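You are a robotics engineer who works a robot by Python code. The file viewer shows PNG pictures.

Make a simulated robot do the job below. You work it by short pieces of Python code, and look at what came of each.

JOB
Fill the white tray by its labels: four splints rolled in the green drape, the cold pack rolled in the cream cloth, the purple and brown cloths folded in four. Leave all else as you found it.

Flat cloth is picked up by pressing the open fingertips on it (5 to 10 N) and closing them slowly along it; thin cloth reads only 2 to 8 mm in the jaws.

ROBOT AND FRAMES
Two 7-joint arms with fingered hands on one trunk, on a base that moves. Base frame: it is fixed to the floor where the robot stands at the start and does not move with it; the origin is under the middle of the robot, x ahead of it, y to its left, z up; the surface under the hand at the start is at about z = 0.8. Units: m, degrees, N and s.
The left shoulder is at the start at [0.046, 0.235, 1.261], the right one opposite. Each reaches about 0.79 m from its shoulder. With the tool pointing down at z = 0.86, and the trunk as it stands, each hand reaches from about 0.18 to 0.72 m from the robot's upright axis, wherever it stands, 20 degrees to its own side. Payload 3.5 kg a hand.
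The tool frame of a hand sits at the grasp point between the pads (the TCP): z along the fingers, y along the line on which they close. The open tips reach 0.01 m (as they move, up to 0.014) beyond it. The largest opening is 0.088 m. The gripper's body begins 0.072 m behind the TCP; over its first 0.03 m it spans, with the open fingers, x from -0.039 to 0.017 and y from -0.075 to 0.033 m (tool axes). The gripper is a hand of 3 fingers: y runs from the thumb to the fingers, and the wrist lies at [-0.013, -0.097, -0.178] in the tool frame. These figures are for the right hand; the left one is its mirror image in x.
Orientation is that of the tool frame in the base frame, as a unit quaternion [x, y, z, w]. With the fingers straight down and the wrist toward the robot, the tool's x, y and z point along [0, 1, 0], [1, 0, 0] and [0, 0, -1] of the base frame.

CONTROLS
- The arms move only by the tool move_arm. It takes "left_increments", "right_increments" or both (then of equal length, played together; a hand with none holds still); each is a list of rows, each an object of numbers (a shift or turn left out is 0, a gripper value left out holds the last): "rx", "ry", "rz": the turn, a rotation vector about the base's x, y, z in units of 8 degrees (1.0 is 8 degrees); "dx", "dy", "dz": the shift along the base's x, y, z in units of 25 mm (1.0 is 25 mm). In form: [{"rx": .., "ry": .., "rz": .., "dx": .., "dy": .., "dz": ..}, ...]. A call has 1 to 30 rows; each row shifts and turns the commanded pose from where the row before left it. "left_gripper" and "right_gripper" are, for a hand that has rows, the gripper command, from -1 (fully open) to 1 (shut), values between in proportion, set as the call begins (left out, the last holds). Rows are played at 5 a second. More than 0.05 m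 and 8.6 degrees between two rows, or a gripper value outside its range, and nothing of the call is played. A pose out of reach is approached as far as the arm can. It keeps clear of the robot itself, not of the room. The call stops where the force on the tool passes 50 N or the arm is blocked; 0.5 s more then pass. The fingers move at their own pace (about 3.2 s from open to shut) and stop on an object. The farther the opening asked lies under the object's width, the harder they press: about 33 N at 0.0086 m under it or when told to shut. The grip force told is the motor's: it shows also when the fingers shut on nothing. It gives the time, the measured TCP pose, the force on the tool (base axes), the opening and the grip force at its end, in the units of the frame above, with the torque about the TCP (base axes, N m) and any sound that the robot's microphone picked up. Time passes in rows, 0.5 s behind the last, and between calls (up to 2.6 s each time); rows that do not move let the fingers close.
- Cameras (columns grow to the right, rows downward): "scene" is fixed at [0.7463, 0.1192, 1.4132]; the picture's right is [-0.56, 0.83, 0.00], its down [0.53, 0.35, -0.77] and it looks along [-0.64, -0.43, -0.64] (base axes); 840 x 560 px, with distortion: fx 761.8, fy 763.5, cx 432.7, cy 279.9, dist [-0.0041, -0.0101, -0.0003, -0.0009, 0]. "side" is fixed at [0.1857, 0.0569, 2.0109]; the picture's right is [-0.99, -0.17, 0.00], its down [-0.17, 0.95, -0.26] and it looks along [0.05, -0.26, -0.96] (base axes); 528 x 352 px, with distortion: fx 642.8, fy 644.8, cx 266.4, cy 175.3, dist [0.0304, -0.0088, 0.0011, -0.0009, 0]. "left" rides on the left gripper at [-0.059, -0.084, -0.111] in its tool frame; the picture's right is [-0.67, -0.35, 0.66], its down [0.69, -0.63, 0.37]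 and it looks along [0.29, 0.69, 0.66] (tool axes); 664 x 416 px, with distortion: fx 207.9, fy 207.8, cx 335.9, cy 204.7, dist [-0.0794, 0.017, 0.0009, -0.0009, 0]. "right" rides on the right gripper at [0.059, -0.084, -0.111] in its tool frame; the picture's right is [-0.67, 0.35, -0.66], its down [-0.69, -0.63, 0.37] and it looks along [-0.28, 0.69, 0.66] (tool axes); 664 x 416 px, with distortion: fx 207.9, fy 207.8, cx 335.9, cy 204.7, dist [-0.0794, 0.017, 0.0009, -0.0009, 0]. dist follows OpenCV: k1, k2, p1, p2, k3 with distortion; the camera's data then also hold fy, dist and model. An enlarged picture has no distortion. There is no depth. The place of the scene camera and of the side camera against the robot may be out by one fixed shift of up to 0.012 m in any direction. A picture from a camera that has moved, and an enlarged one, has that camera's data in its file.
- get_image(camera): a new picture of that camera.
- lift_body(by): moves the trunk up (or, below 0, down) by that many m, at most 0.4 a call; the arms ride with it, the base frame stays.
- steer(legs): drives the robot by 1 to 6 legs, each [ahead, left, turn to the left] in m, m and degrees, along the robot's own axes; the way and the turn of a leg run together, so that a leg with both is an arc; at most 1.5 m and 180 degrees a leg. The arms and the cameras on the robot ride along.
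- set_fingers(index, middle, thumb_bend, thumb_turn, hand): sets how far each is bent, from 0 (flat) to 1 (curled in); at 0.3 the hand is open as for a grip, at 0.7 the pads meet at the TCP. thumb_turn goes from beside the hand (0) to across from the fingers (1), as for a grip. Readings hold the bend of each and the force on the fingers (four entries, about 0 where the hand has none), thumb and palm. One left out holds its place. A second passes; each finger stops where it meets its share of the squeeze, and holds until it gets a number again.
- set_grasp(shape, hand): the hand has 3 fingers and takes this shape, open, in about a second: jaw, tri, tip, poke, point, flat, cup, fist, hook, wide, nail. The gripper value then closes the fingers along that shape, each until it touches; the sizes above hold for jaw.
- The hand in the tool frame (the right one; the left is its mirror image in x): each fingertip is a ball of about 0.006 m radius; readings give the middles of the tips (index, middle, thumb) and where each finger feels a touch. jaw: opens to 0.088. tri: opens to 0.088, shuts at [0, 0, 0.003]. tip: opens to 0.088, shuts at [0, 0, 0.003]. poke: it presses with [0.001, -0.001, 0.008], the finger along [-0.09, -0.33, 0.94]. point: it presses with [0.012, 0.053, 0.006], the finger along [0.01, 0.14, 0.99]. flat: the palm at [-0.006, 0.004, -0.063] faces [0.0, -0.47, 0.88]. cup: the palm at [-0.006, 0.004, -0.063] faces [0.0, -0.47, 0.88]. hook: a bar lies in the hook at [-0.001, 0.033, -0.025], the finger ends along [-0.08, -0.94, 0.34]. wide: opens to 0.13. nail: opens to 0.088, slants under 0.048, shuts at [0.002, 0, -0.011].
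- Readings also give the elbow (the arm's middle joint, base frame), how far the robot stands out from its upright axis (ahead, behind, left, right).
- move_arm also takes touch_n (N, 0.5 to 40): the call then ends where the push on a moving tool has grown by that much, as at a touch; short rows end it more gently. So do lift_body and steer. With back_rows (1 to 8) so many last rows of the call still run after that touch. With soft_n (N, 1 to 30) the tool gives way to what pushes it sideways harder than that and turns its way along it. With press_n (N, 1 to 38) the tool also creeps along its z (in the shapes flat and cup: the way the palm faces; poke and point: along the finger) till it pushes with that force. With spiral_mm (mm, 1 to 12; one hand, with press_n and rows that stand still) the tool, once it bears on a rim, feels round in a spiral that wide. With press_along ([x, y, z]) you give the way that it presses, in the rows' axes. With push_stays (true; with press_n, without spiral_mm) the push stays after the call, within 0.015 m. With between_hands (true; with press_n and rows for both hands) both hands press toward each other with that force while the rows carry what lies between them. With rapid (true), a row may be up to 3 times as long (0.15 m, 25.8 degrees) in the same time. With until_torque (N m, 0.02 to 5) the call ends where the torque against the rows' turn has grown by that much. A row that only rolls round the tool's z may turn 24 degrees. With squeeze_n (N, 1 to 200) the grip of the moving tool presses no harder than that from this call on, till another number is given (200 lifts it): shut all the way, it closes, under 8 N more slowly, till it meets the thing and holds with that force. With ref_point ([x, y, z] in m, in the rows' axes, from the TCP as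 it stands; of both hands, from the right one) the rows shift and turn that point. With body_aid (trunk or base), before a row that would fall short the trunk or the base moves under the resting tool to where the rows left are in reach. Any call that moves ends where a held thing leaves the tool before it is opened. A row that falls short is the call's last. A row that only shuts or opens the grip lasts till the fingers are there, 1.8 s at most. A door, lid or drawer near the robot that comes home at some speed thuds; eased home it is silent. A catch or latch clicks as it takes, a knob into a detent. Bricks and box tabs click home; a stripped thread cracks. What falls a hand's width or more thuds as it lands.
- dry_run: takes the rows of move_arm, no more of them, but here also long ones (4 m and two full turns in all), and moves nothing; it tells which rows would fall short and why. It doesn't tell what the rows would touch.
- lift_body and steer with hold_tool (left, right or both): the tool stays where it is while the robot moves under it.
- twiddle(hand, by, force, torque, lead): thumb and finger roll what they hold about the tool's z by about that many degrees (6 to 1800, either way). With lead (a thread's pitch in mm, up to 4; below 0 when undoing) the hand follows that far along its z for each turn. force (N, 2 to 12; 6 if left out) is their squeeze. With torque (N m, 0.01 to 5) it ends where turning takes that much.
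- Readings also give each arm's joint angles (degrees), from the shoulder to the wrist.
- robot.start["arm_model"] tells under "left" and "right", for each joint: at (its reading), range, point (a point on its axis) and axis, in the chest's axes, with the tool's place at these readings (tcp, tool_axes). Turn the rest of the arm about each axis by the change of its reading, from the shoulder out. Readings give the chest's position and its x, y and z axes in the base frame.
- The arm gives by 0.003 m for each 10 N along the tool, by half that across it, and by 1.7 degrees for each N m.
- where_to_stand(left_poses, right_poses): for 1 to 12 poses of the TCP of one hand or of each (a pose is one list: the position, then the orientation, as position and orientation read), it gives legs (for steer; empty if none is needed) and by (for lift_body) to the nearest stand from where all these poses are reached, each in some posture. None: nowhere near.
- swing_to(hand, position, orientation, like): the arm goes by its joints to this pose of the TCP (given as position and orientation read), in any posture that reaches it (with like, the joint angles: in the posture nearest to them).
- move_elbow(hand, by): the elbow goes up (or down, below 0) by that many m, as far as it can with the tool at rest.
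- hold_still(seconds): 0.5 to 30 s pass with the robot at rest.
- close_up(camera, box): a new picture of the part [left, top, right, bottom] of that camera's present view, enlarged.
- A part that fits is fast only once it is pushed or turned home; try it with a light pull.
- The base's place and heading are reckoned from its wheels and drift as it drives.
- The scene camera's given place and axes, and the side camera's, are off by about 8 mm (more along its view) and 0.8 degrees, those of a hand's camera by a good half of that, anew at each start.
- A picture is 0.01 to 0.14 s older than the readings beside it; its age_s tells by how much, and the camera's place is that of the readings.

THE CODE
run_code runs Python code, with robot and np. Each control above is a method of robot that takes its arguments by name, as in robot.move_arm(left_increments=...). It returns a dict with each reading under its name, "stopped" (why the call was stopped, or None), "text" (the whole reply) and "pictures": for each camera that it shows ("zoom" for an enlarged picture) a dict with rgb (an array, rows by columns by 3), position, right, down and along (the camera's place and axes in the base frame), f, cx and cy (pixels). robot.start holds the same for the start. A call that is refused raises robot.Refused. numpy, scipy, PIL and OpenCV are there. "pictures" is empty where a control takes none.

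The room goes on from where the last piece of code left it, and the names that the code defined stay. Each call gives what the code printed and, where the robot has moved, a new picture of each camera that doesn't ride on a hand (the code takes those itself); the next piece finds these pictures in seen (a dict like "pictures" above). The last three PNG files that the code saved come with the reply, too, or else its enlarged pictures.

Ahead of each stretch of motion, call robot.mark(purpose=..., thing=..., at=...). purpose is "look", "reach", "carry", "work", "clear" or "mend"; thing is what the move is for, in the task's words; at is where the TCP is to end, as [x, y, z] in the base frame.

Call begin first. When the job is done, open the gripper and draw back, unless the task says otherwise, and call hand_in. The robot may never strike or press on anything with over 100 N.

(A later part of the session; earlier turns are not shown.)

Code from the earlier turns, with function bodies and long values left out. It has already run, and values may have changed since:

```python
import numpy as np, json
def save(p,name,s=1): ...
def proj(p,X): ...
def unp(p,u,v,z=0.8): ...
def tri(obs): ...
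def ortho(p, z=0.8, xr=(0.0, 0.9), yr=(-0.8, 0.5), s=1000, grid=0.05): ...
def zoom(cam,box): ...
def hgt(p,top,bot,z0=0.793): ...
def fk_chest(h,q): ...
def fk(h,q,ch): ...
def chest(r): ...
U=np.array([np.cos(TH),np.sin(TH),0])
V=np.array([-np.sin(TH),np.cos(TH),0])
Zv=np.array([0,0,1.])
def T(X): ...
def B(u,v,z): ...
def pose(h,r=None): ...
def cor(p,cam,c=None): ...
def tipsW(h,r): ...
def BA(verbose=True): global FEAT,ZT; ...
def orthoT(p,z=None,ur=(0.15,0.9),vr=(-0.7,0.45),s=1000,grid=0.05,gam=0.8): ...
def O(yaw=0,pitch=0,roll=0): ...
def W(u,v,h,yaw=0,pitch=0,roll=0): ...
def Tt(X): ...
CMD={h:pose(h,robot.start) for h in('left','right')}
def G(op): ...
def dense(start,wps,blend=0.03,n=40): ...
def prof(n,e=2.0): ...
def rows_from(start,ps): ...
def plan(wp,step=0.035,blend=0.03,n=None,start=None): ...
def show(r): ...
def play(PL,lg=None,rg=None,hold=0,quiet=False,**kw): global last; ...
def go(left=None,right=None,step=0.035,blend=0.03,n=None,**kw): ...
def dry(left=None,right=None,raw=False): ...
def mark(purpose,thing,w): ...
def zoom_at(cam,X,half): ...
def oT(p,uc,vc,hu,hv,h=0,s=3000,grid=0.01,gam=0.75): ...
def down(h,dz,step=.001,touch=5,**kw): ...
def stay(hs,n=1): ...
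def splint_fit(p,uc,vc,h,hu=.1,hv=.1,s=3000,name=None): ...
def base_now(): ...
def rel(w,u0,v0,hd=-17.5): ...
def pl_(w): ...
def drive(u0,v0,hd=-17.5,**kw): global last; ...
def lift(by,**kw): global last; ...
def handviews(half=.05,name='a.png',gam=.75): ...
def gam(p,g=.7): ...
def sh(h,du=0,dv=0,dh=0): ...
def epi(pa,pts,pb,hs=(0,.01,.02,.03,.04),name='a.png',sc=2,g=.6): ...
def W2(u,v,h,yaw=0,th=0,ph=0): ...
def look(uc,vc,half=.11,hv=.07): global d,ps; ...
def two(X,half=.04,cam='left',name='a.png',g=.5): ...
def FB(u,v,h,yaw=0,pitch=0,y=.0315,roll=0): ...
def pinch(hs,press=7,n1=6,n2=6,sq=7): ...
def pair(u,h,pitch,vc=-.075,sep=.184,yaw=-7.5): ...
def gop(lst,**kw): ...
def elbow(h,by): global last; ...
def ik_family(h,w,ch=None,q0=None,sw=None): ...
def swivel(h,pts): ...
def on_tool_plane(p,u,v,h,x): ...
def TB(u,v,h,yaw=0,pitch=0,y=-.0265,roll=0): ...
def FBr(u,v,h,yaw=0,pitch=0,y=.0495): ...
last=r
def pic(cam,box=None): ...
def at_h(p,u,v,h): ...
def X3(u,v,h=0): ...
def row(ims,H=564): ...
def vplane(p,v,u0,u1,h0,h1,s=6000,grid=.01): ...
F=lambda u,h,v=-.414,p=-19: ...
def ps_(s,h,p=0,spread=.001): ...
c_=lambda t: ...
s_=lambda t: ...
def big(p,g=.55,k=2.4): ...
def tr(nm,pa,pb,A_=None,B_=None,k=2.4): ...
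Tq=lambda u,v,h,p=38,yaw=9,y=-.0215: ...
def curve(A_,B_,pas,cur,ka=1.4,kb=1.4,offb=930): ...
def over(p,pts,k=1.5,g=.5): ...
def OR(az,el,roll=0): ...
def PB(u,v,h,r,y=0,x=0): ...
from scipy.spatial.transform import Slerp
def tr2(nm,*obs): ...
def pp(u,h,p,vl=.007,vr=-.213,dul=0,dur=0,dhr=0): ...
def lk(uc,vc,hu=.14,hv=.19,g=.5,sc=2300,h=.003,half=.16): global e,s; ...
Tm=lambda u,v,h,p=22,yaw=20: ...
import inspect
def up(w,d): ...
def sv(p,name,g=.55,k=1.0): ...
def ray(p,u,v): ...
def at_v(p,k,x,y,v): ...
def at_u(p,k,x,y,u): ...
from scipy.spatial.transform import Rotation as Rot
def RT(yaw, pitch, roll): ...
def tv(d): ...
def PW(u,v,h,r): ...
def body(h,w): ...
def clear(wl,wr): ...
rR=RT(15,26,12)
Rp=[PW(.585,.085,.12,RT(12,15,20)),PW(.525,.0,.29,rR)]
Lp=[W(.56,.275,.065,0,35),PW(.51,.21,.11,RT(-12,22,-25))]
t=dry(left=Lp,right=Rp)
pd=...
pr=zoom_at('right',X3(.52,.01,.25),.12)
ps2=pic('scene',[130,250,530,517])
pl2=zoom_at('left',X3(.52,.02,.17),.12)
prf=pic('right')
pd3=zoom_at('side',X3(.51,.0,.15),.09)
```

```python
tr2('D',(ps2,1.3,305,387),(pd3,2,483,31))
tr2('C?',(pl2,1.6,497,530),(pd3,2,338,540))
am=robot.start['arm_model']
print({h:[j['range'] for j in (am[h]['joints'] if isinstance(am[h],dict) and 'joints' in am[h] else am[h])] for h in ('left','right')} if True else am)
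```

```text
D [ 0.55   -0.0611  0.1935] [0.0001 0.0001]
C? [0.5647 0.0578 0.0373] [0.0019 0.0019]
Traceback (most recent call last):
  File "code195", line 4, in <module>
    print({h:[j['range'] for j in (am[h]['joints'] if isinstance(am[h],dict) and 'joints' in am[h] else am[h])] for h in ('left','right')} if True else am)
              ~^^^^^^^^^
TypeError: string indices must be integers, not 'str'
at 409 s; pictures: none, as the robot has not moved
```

```python
print(am['right'].keys())
for k,v_ in am['right'].items(): print(k,v_)
import io,contextlib
def dq(**kw):
    f=io.StringIO()
    with contextlib.redirect_stdout(f): t=dry(**kw)
    return t['text'].split('\n')[0][:200]
for psi in (0,20,45,70):
    for rl in (-45,-65,-85):
        print(psi,rl,dq(right=[PW(.53,-.04,.43,RT(psi,0,rl))]))
```

```text
dict_keys(['at', 'range', 'point', 'axis', 'slides', 'tcp', 'tool_axes'])
at [-24.18, 102.72, -0.14, 131.77, 54.78, -43.97, 76.81]
range [[-66.0, 170.0], [-23.0, 147.0], [-147.0, 147.0], [2.0, 144.0], [-164.0, 164.0], [-164.0, 164.0], [-172.0, 172.0]]
point [[0.0376, -0.1709, 0.0014], [0.0294, -0.2377, 0.0032], [0.0265, -0.3256, 0.0238], [0.046, -0.5343, 0.0606], [0.127, -0.5066, 0.0174], [0.2634, -0.3984, -0.069], [0.2988, -0.3985, -0.1111]]
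axis [[-0.0006, -0.9548, 0.2972], [-0.913, 0.1218, 0.3893], [-0.0324, -0.9731, 0.2283], [0.4089, 0.1955, 0.8914], [0.7018, 0.557, -0.4441], [0.9679, -0.1947, 0.159], [0.6422, -0.0023, -0.7665]]
slides [False, False, False, False, False, False, False]
tcp [0.3693, -0.3863, -0.2416]
tool_axes [[-0.0021, 1.0, -0.0047], [0.9987, 0.0024, 0.0516], [0.0516, -0.0046, -0.9987]]
0 -45 every row is in reach
0 -65 every row is in reach
0 -85 right hand would fall short: row 1 (row 1: the arm would meet the robot's body; short by 0.004 m and 10.0 degrees; no clear posture reaches the last pose from here; it does with the base 0.071 m ahead
20 -45 every row is in reach
20 -65 every row is in reach
20 -85 every row is in reach
45 -45 every row is in reach
45 -65 every row is in reach
45 -85 every row is in reach
70 -45 every row is in reach
70 -65 every row is in reach
70 -85 every row is in reach
at 409 s; pictures: scene, side
```

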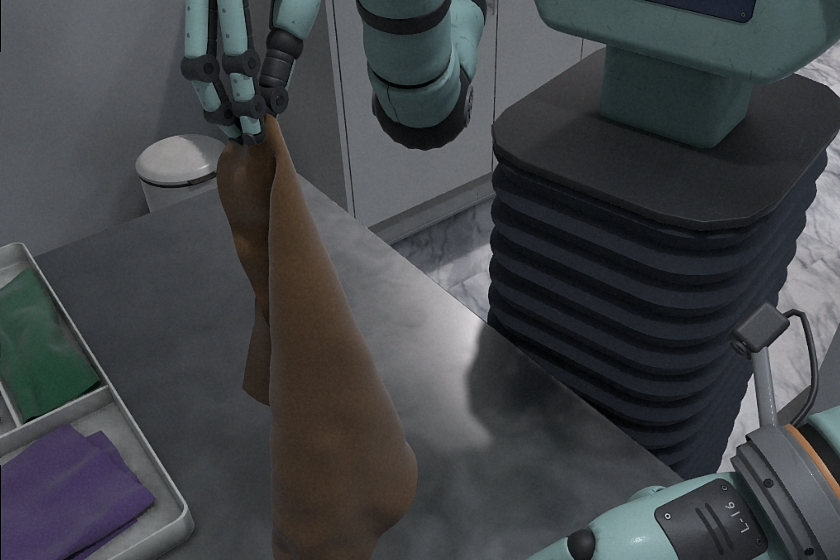

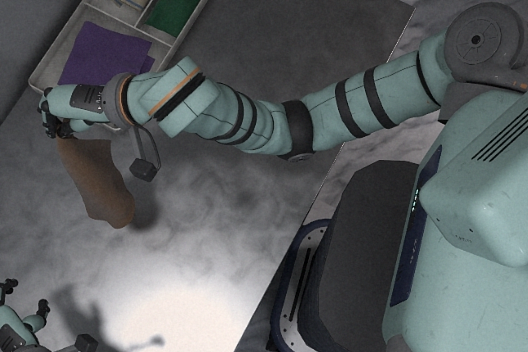

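```python
w=PW(.52,-.06,.43,RT(12,-6,-64))
s=dq(right=[w]); print(s, clear(CMD['left'],w))
if 'every row' in s:
    mark('work','brown cloth',w)
    go(right=[w],n=12,hold=3)
    print(Tt(np.array(last['right_elbow'])))
    Xc=X3(.52,-.06,.24)
    ps=zoom_at('scene',Xc,.22); pd=zoom_at('side',X3(.52,-.06,.2),.13); pl=pic('left')
    sv(ps,'a.png',.5,1.3); sv(pd,'b.png',.5,2); sv(pl,'c.png',.5,2)
```

```text
every row is in reach [(np.float64(0.141), 'cam', 'cam'), (np.float64(0.15), 'cam', 'wrist'), (np.float64(0.171), 'wrist', 'wrist')]
t=412.6 stopped=None
 l uvh=[0.5104 0.211  0.2503] ypr=[ -2.1  19.8 -27. ] F=[-2.2 -1.9  1.1] op=0.0375 gf=0.2 ff=[0.1, 0.1, 0.0, 0.0, 0.0, 0.1] q=[ 47  64 -48  94  88 -28  29]
 r uvh=[ 0.5184 -0.06    0.4309] ypr=[  6.3  -2.5 -64. ] F=[-0.4  1.7  1.6] op=0.0000 gf=7.4 ff=[0.1, 0.1, 0.0, 0.0, 0.0, 0.1] q=[  76  -15  -16   62   19 -165   60]
[ 0.29041761 -0.14105398  0.3839    ]
at 413 s; pictures: scene, side, a.png, b.png, c.png
```

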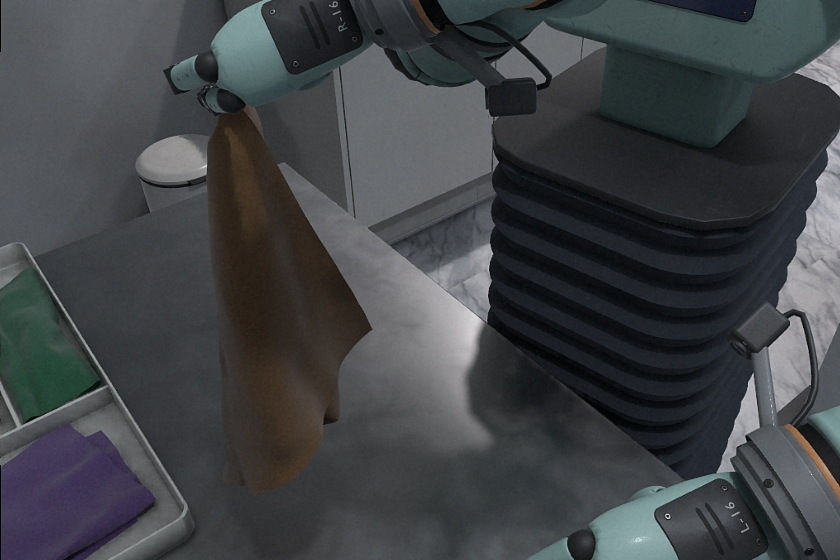

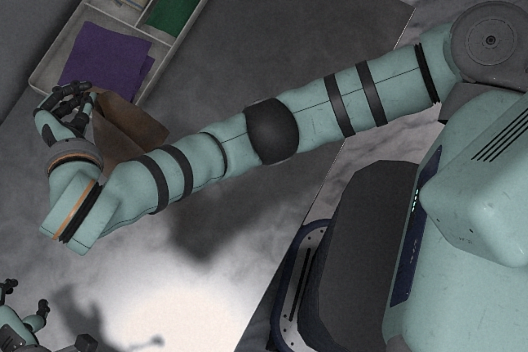

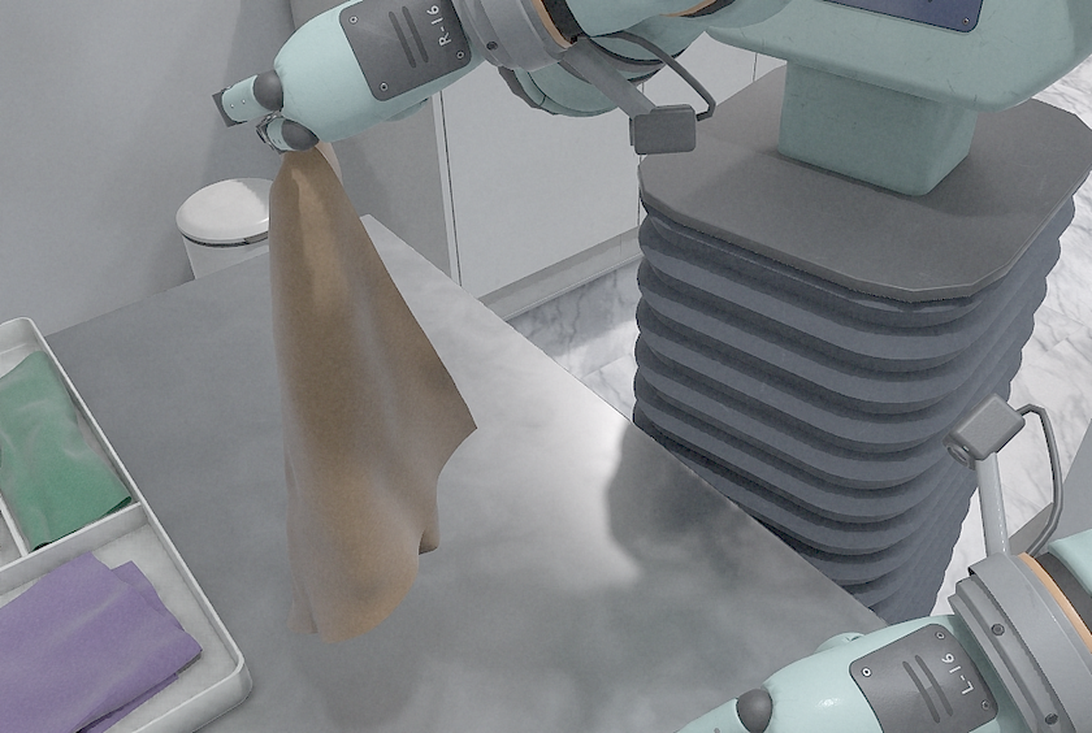

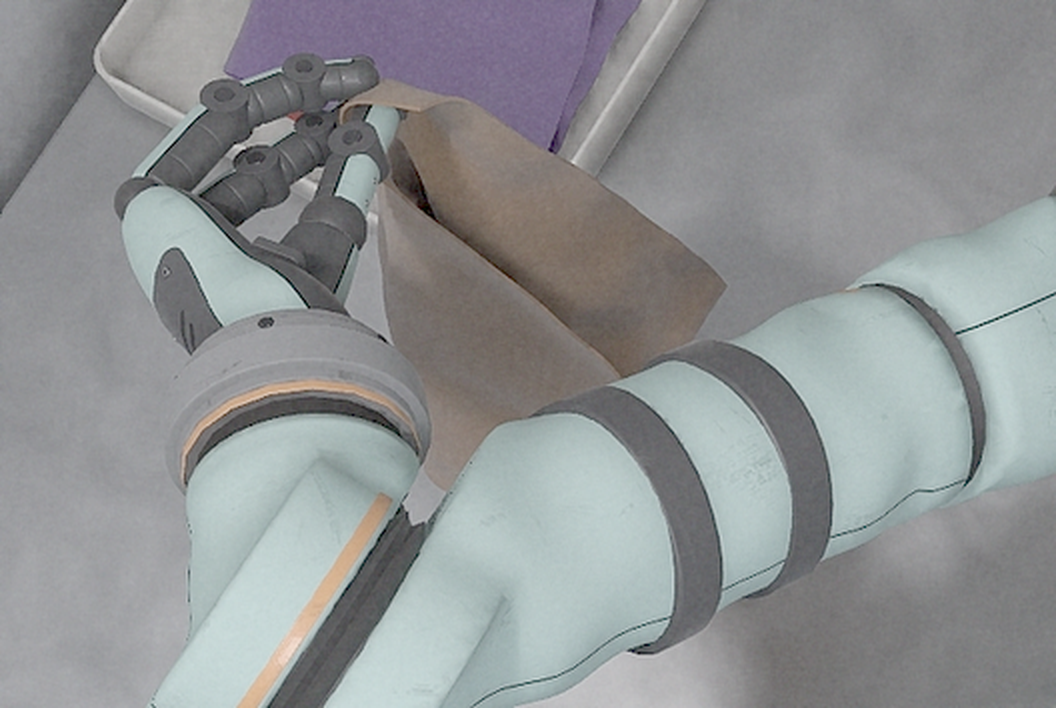

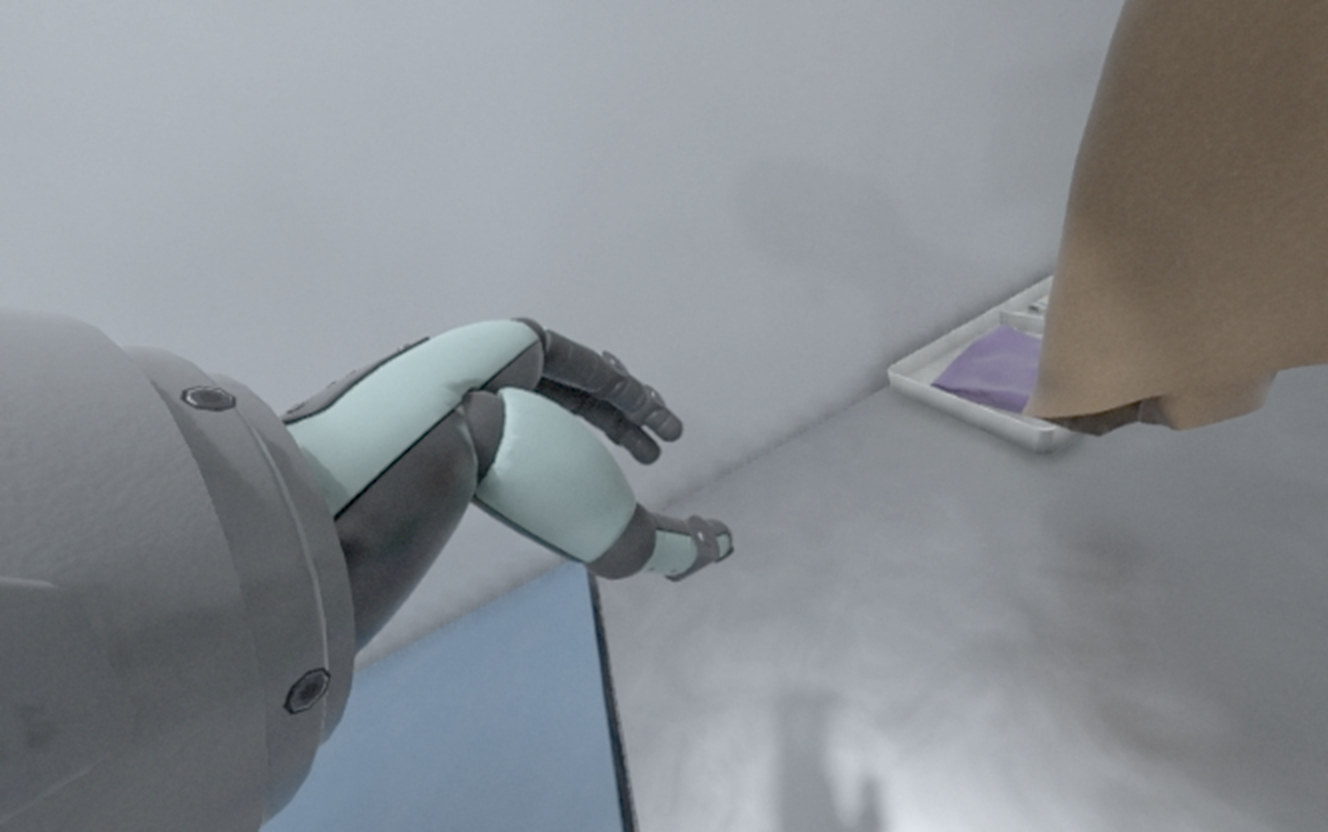

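```python
ps=zoom_at('scene',X3(.48,-.06,.24),.17); pr=zoom_at('right',X3(.47,-.06,.26),.15); pd=zoom_at('side',X3(.48,-.06,.24),.11)
sv(ps,'a.png',.5,1.3); sv(pr,'b.png',.5,1.6); sv(pd,'c.png',.5,2)
```

```text
at 415 s; pictures: a.png, b.png, c.png
```

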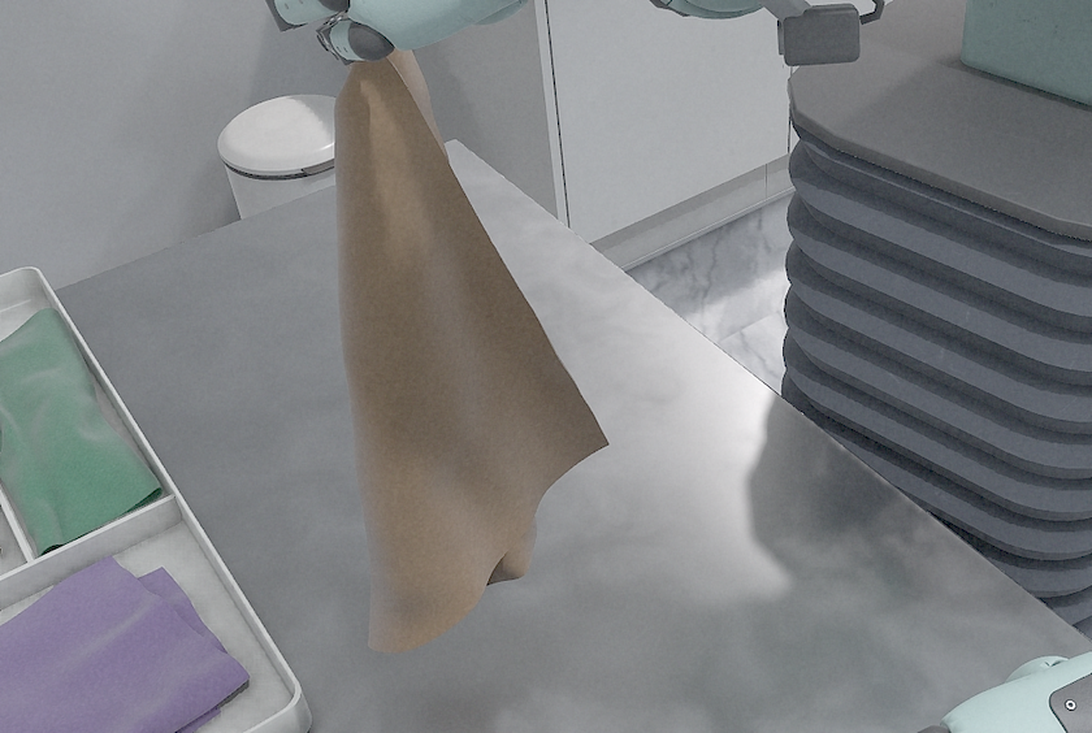

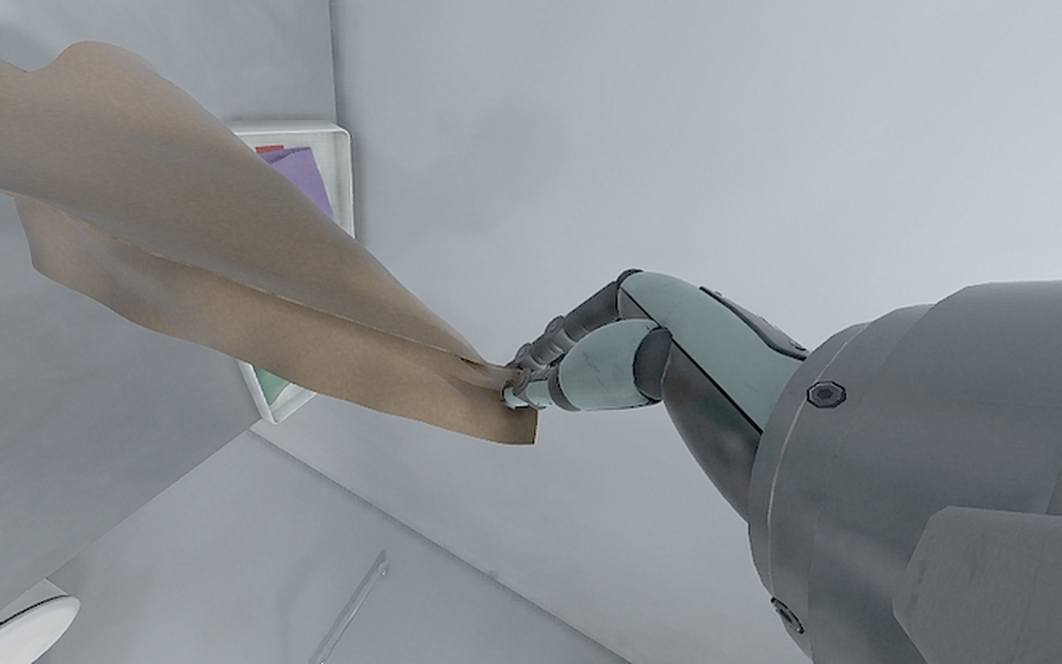

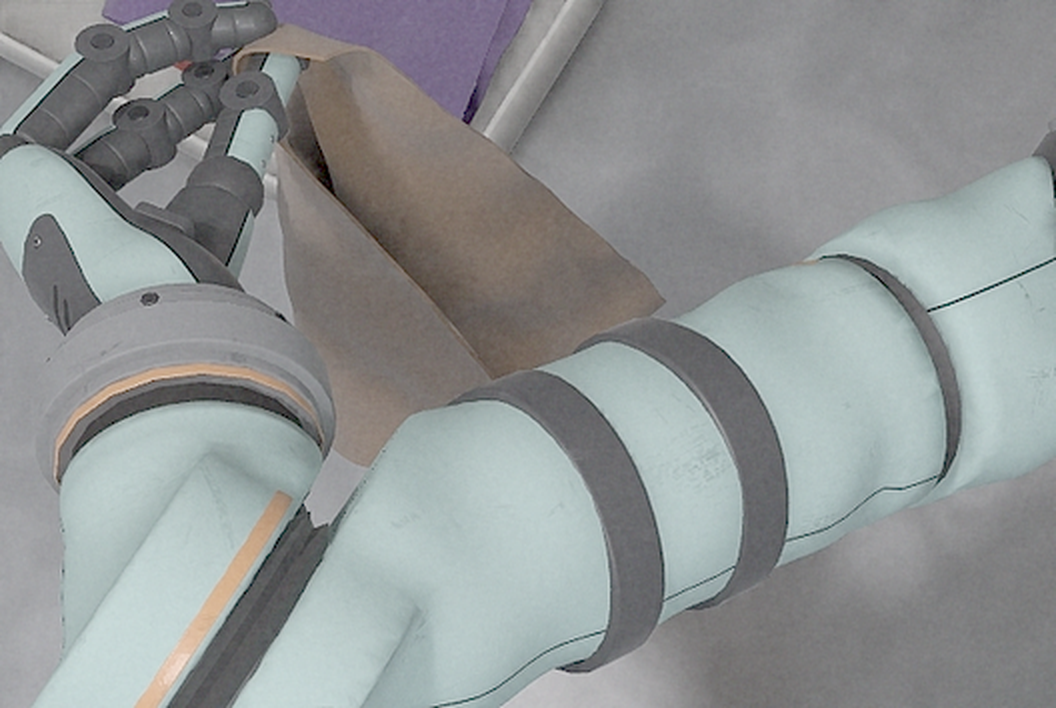

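```python
edS=[(388,58),(420,110),(450,165),(490,238),(530,305),(560,358),(585,402),(608,444)]
print('edge: side vs scene'); curve(pd,ps,[(300,163),(335,198),(390,262),(440,322),(485,372)],edS,2,1.3,0)
print('edge: right vs scene'); curve(pr,ps,[(450,357),(380,334),(300,305),(200,269),(100,228),(30,199),(0,190)],edS,1.6,1.3,0)
prf=pic('right'); sv(prf,'a.png',.5,2)
plz=zoom_at('left',X3(.46,-.04,.18),.09); sv(plz,'b.png',.5,1.6)
tr2('B',(pd,2,666,302),(pr,1.6,33,266))
```

```text
edge: side vs scene
(300, 163) [405.  85.] [ 0.5083 -0.049   0.401 ] [0.0001 0.0001]
(335, 198) [428. 124.] [ 0.5023 -0.0485  0.3826] [0. 0.]
(390, 262) [465. 192.] [ 0.4926 -0.0462  0.3493] [0.0003 0.0003]
(440, 322) [501. 256.] [ 0.4829 -0.0434  0.3151] [0.0001 0.0001]
(485, 372) [530. 305.] [ 0.4735 -0.0414  0.2852] [0.0003 0.0003]
edge: right vs scene
(450, 357) [410.  94.] [ 0.5055 -0.0524  0.3955] [0.0002 0.0002]
(380, 334) [445. 156.] [ 0.4964 -0.051   0.3653] [0.0001 0.0001]
(300, 305) [479. 219.] [ 0.4874 -0.0484  0.3333] [0.0002 0.0002]
(200, 269) [515. 280.] [ 0.4769 -0.045   0.2983] [0.0002 0.0002]
(100, 228) [546. 333.] [ 0.4682 -0.04    0.2676] [0.0003 0.0003]
(30, 199) [563. 363.] [ 0.4629 -0.0369  0.2488] [0. 0.]
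(0, 190) [569. 374.] [ 0.4603 -0.0369  0.2403] [0.0002 0.0002]
B [ 0.4674 -0.1081  0.1775] [0.0014 0.0014]
at 415 s; pictures: a.png, b.png
```

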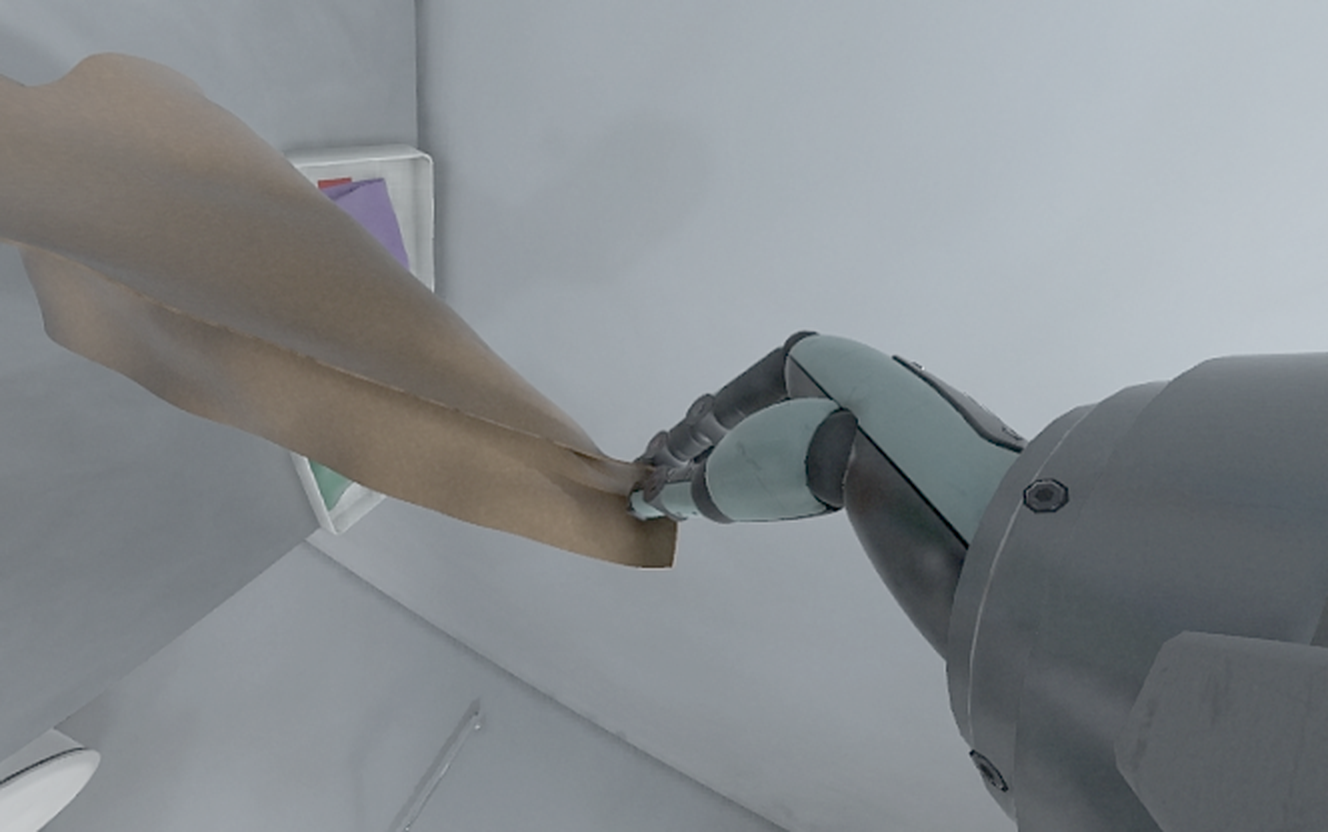

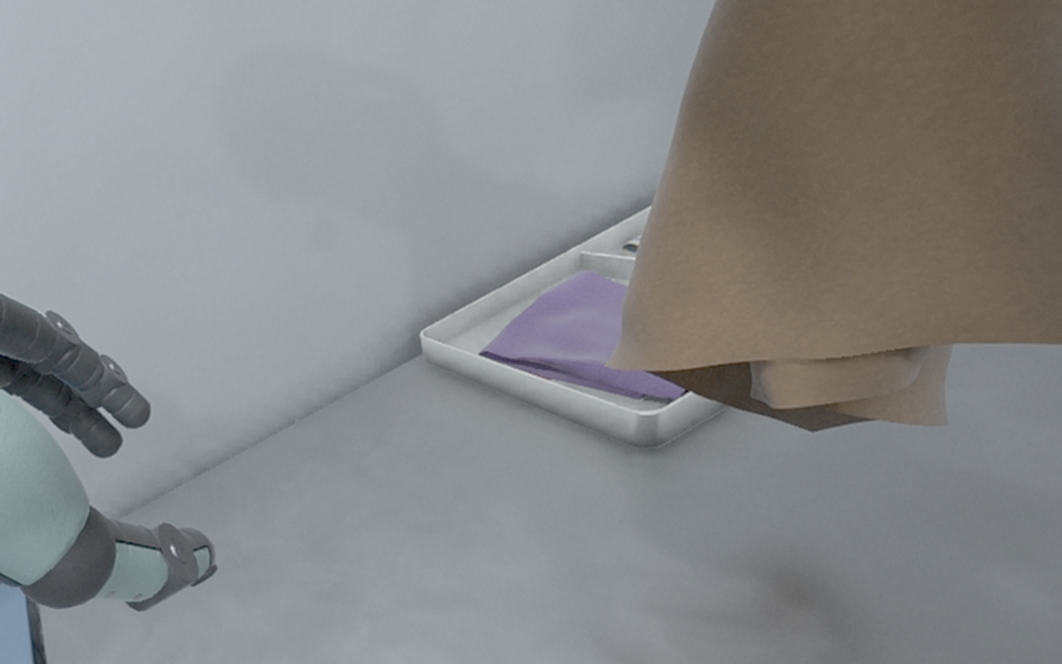

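```python
print([at_v(ps,1.3,608,444,v).round(4) for v in (-.028,-.033,-.038)])
print('low edge'); curve(ps,plz,[(608,444),(585,457),(560,477),(543,497),(535,520),(515,545),(490,578),(470,615)],[(1062,343),(1000,343),(940,345),(880,352),(820,358),(750,363),(700,368),(650,371),(606,366)],1.3,1.6,0)
def SP(az,el,side='left'):
    # tool z toward azimuth az, el below level; y level, 90 deg to the left of z for the left hand
    a,e=np.radians(az),np.radians(el)
    z=np.cos(e)*(np.cos(a)*U+np.sin(a)*V)-np.sin(e)*Zv
    s=1 if side=='left' else -1
    y=np.cos(a+s*np.pi/2)*U+np.sin(a+s*np.pi/2)*V
    return Rot.from_matrix(np.c_[np.cross(y,z),y,z])
for az in (-10,-25,-45):
    r=SP(az,25); z=r.as_matrix()[:,2]; g=PW(.463,-.036,.208,r)
    print(az,dq(left=[PW(.42,.08,.23,SP(az-25,35)),(g[0]-.05*z,r),g]),clear(g,CMD['right']))
```

```text
[array([ 0.448 , -0.028 ,  0.1938]), array([ 0.4449, -0.033 ,  0.188 ]), array([ 0.4418, -0.038 ,  0.1821])]
low edge
(608, 444) [1062.  343.] [ 0.4491 -0.0268  0.1901] [0.0037 0.0037]
(585, 457) [1062.  343.] [ 0.4544 -0.0405  0.1782] [0.0007 0.0007]
(560, 477) [987. 343.] [ 0.4678 -0.044   0.1711] [0.0001 0.0001]
(543, 497) [918. 348.] [ 0.4799 -0.0418  0.1667] [0.0001 0.0001]
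(535, 520) [852. 355.] [ 0.4905 -0.033   0.1648] [0.0001 0.0001]
(515, 545) [791. 360.] [ 0.5043 -0.0306  0.1588] [0.0001 0.0001]
(490, 578) [721. 366.] [ 0.5221 -0.026   0.152 ] [0. 0.]
(470, 615) [655. 371.] [ 0.5395 -0.0163  0.148 ] [0.0001 0.0001]
-10 left hand would fall short: row 2, 3 (row 2: the arm would meet the other arm; short by 0.024 m and 6.0 degrees; another posture of the arm reaches the last pose; with body_aid the robot looks for a p [(np.float64(0.163), 'cam', 'cam'), (np.float64(0.164), 'palm', 'cam'), (np.float64(0.166), 'cam', 'thumbbase')]
-25 every row is in reach [(np.float64(0.149), 'cam', 'cam'), (np.float64(0.154), 'flange', 'cam'), (np.float64(0.155), 'palm', 'cam')]
-45 every row is in reach [(np.float64(0.127), 'cam', 'cam'), (np.float64(0.136), 'flange', 'cam'), (np.float64(0.142), 'wrist', 'cam')]
at 415 s; pictures: scene, side
```

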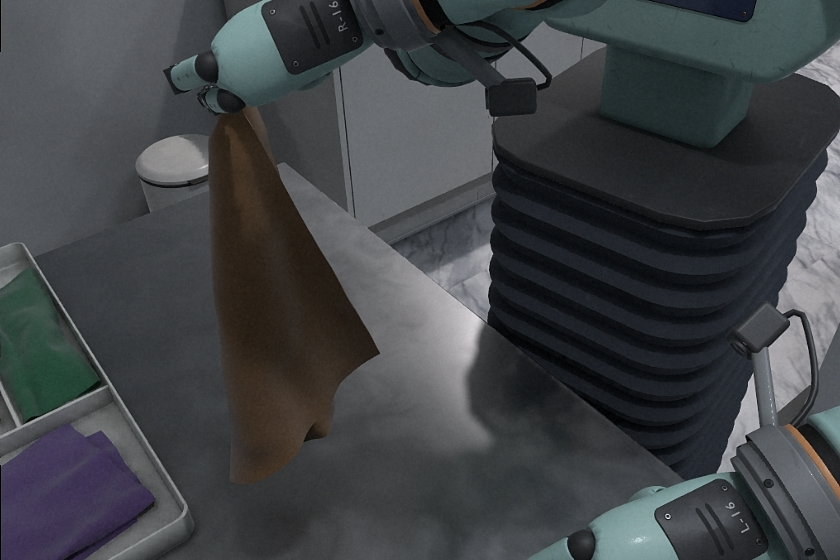

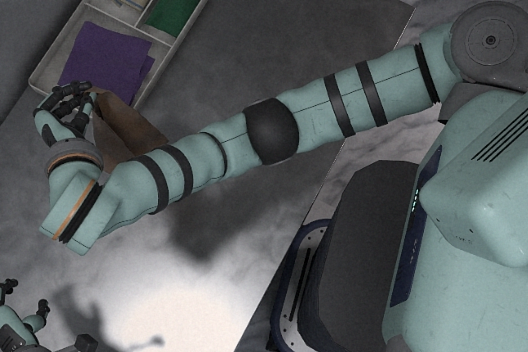

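```python
rD=SP(-28,20); zD=rD.as_matrix()[:,2]; gD=PW(.4634,-.038,.205,rD)
path=[PW(.43,.08,.225,SP(-52,33)),(gD[0]-.04*zD,rD)]
s=dq(left=path+[gD]); print(s)
if 'every row' in s:
    mark('reach','brown cloth',gD)
    go(left=path,step=.025,blend=.03,hold=2)
    print(Tt(np.array(last['left_elbow'])),[Tt(x).round(4) for x in tipsW('left',last)])
    Xc=X3(.45,-.035,.2)
    ps=zoom_at('scene',Xc,.07); pl=zoom_at('left',Xc,.06)
    sv(ps,'a.png',.5,1.3); sv(pl,'b.png',.5,1.6)
```

```text
every row is in reach
t=420.0 stopped=None
 l uvh=[ 0.43   -0.0211  0.2189] ypr=[ 61.8   0.2 -70.1] F=[1.5 0.8 0.8] op=0.0375 gf=0.1 ff=[0.1, 0.0, 0.0, 0.0, 0.0, 0.1] q=[  8   3 -43 115 -26 -73 145]
 r uvh=[ 0.5183 -0.0606  0.4309] ypr=[  6.3  -2.5 -64. ] F=[-0.7  1.1  1.9] op=0.0000 gf=6.8 ff=[0.1, 0.1, 0.0, 0.1, 0.0, 0.1] q=[  76  -15  -16   62   19 -164   60]
[0.01364743 0.12818062 0.1639    ] [array([ 0.4459, -0.0007,  0.2233]), array([0.4413, 0.0015, 0.2096]), array([ 0.4204, -0.045 ,  0.2192])]
at 420 s; pictures: scene, side, a.png, b.png
```

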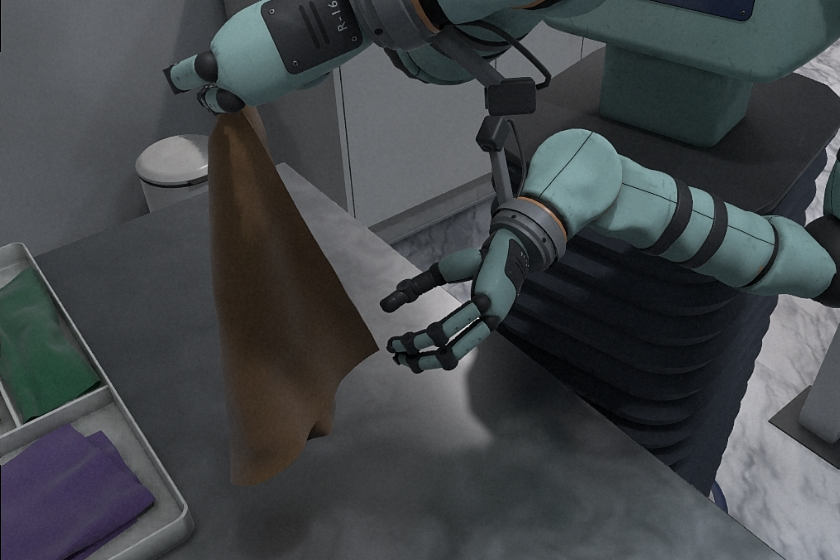

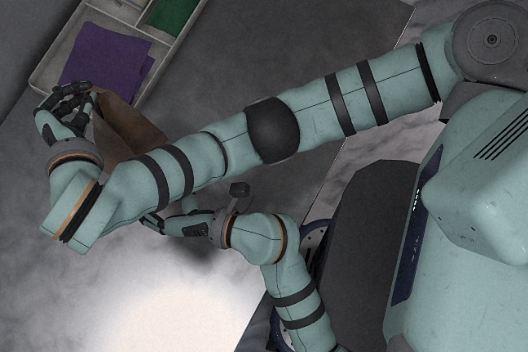

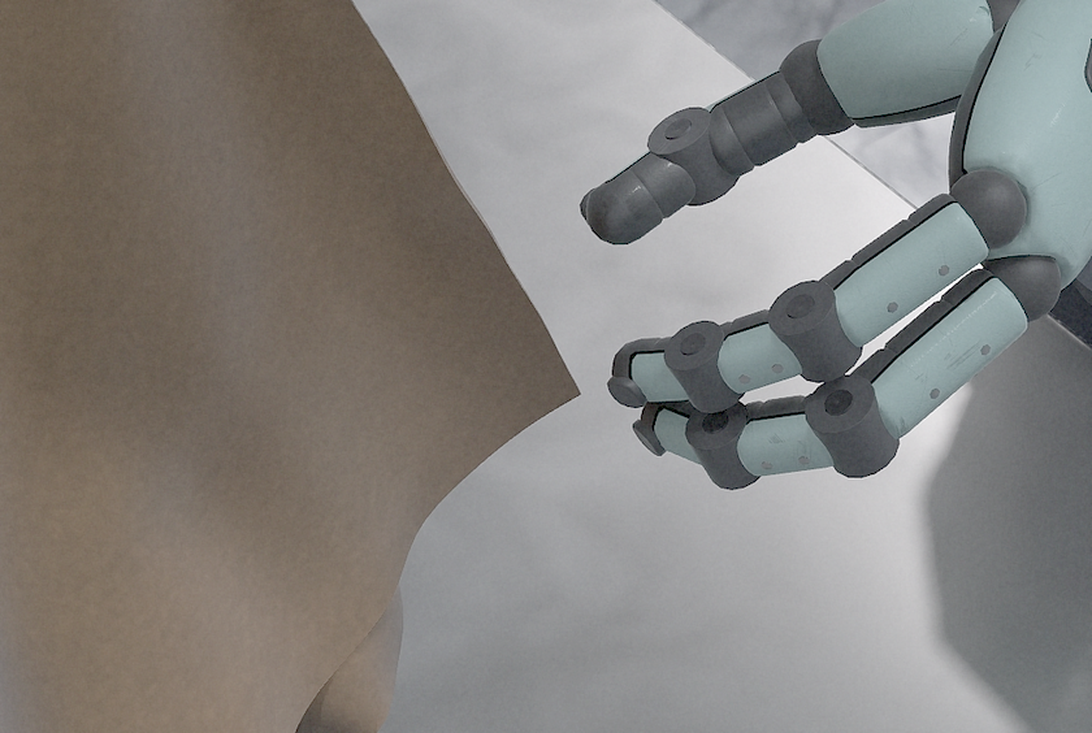

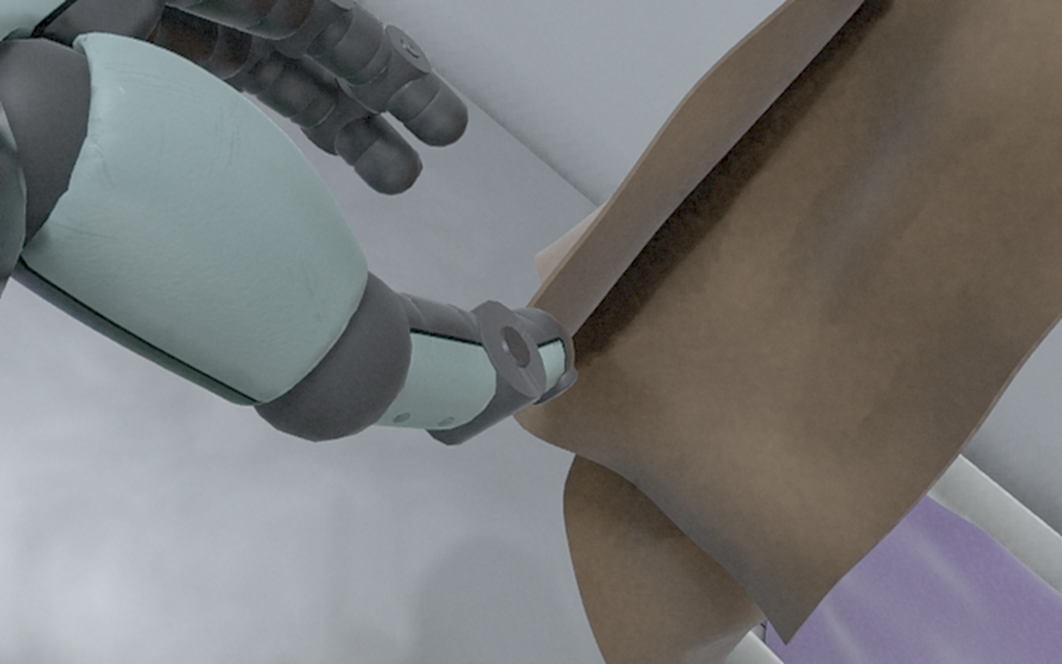

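```python
curve(pl,ps,[(528,305),(560,265),(610,200),(650,145),(700,80),(750,35)],[(580,394),(545,322),(510,265),(470,205),(435,145),(400,78),(352,0)],1.6,1.3,0)
print([at_v(ps,1.3,580,394,v).round(4) for v in (-.028,-.033,-.038)])
tr2('thumb',(ps,1.3,618,212),(pl,1.6,535,345))
tr2('index',(ps,1.3,643,372),(pl,1.6,435,115))
```

```text
(528, 305) [558. 349.] [ 0.4478 -0.0341  0.2048] [0. 0.]
(560, 265) [541. 316.] [ 0.4506 -0.0344  0.2147] [0.0001 0.0001]
(610, 200) [514. 271.] [ 0.4556 -0.0343  0.2293] [0.0001 0.0001]
(650, 145) [491. 237.] [ 0.46   -0.0338  0.2408] [0. 0.]
(700, 80) [463. 192.] [ 0.465  -0.0336  0.2544] [0.0001 0.0001]
(750, 35) [437. 148.] [ 0.468  -0.0357  0.2652] [0.0002 0.0002]
[array([ 0.4476, -0.028 ,  0.1971]), array([ 0.4445, -0.033 ,  0.1914]), array([ 0.4414, -0.038 ,  0.1856])]
thumb [ 0.4246 -0.0435  0.2195] [0.0012 0.0012]
index [ 4.493e-01 -2.000e-04  2.240e-01] [0.0018 0.0018]
at 420 s; pictures: none, as the robot has not moved
```

```python
gD=PW(.460,-.0365,.206,rD)
go(left=[gD],step=.008,lg=G(.022),quiet=True)
play({'left':[gD]*6},lg=1,squeeze_n=7)
Xc=X3(.455,-.035,.2)
ps=zoom_at('scene',Xc,.07); pl=zoom_at('left',Xc,.05)
sv(ps,'a.png',.5,1.3); sv(pl,'b.png',.5,1.6)
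```

```text
t=423.5 stopped=None
 l uvh=[ 0.46   -0.0366  0.2066] ypr=[ 62.3  -0.4 -70. ] F=[ 0.  -0.7  2.4] op=0.0000 gf=7.2 ff=[0.0, 0.0, 0.0, 0.1, 0.1, 0.1] q=[ 12  -1 -42 106 -28 -71 147]
 r uvh=[ 0.5183 -0.0608  0.4309] ypr=[  6.3  -2.5 -64. ] F=[-0.6  1.2  1.5] op=0.0000 gf=6.6 ff=[0.0, 0.0, 0.0, 0.0, 0.0, 0.0] q=[  76  -15  -16   62   19 -164   60]
at 424 s; pictures: scene, side, a.png, b.png
```

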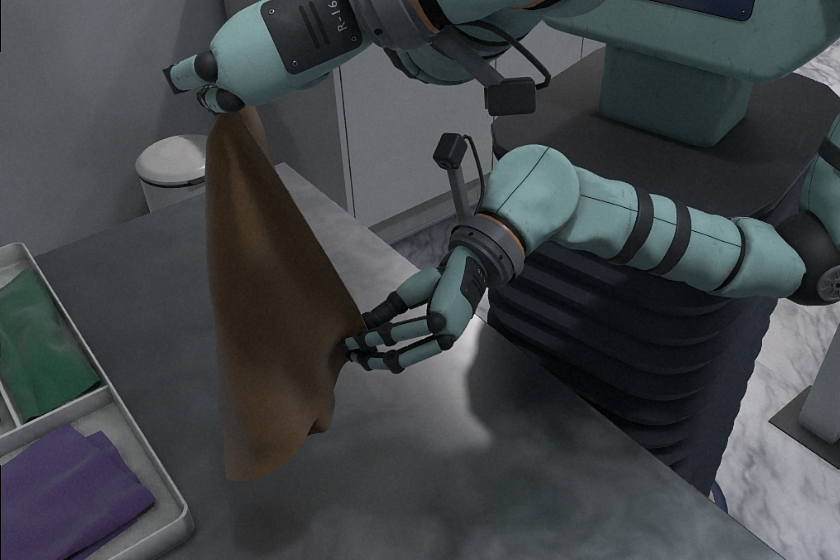

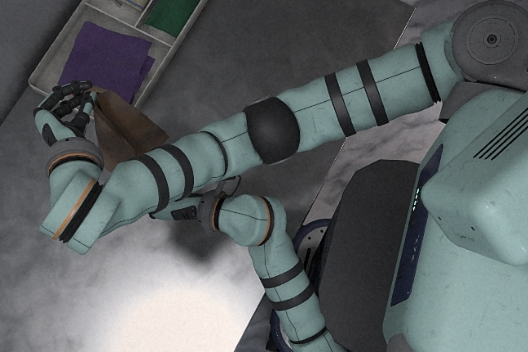

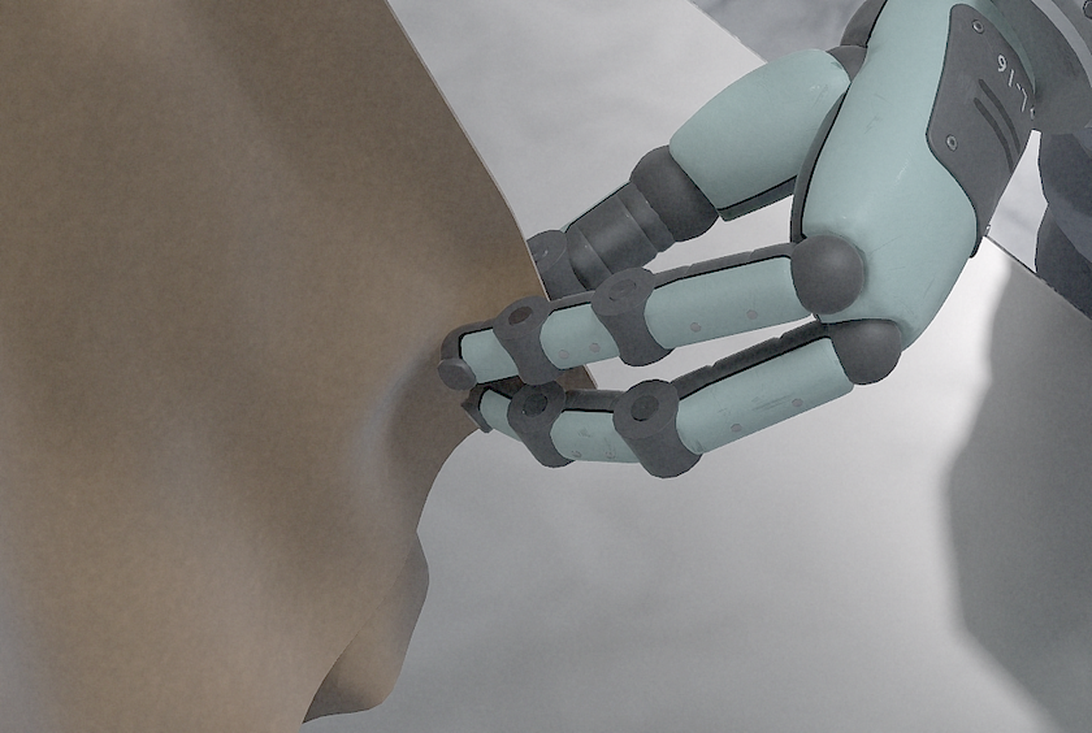

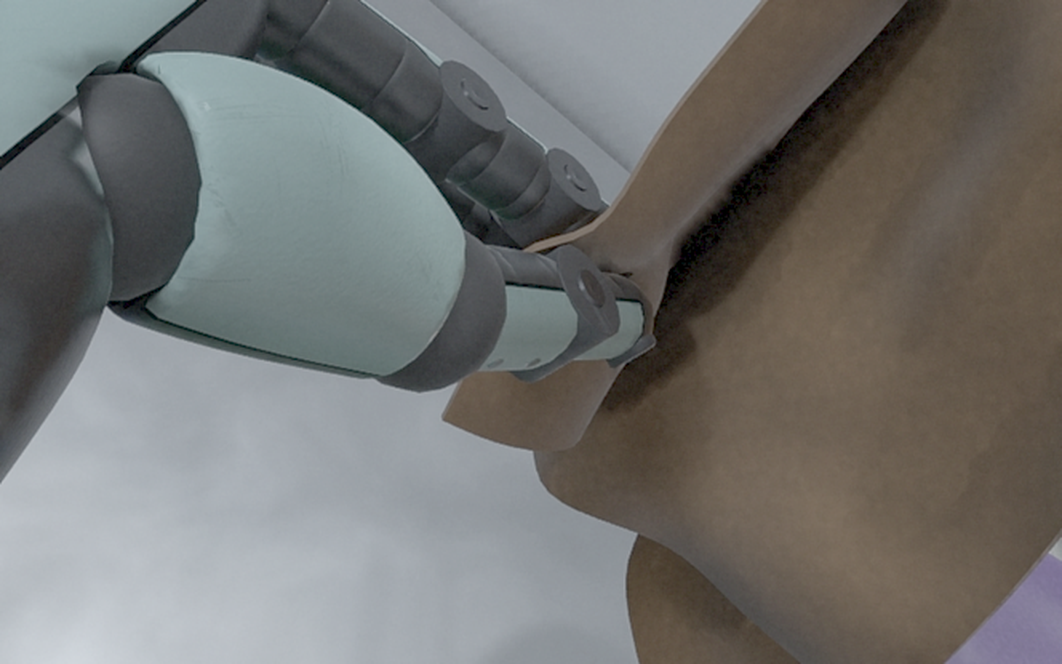

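```python
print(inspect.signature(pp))
def sl(r0,r1,t): return Slerp([0,1],Rot.concatenate([r0,r1]))(t)
Lf=W(.50,.112,.33,0,18); Rf=W(.50,-.112,.33,0,18)
L0,R0=CMD['left'],CMD['right']
Ls=[PW(.462,.02,.245,sl(L0[1],Lf[1],.35)),PW(.485,.085,.30,sl(L0[1],Lf[1],.75)),Lf]
Rs=[PW(.518,-.095,.415,sl(R0[1],Rf[1],.42)),PW(.508,-.115,.37,sl(R0[1],Rf[1],.82)),Rf]
for a,b in zip(Ls,Rs): print(round(np.linalg.norm(a[0]-b[0]),3),clear(a,b)[0])
print(dq(left=Ls,right=Rs))
def PP(u,h,pt,vl=.113,vr=-.113): return (W(u,vl,h,0,pt),W(u,vr,h,0,pt))
lay=[PP(.545,.28,20),PP(.47,.235,22),PP(.40,.185,20),PP(.355,.158,15),PP(.42,.14,0),PP(.49,.085,-12),PP(.535,.02,-22),PP(.575,.03,-22)]
t=dry(left=Ls+[a for a,b in lay],right=Rs+[b for a,b in lay])
```

```text
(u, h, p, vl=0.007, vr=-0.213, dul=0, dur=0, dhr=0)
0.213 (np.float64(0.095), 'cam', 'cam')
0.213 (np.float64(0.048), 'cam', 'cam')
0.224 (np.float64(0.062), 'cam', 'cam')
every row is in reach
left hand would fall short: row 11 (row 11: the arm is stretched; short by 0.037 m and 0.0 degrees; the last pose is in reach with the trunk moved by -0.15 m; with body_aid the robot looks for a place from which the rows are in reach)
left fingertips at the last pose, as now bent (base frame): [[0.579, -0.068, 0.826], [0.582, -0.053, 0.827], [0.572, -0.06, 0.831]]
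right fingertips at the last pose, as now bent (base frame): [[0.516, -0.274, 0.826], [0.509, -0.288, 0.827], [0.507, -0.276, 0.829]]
at 425 s; pictures: scene, side
```

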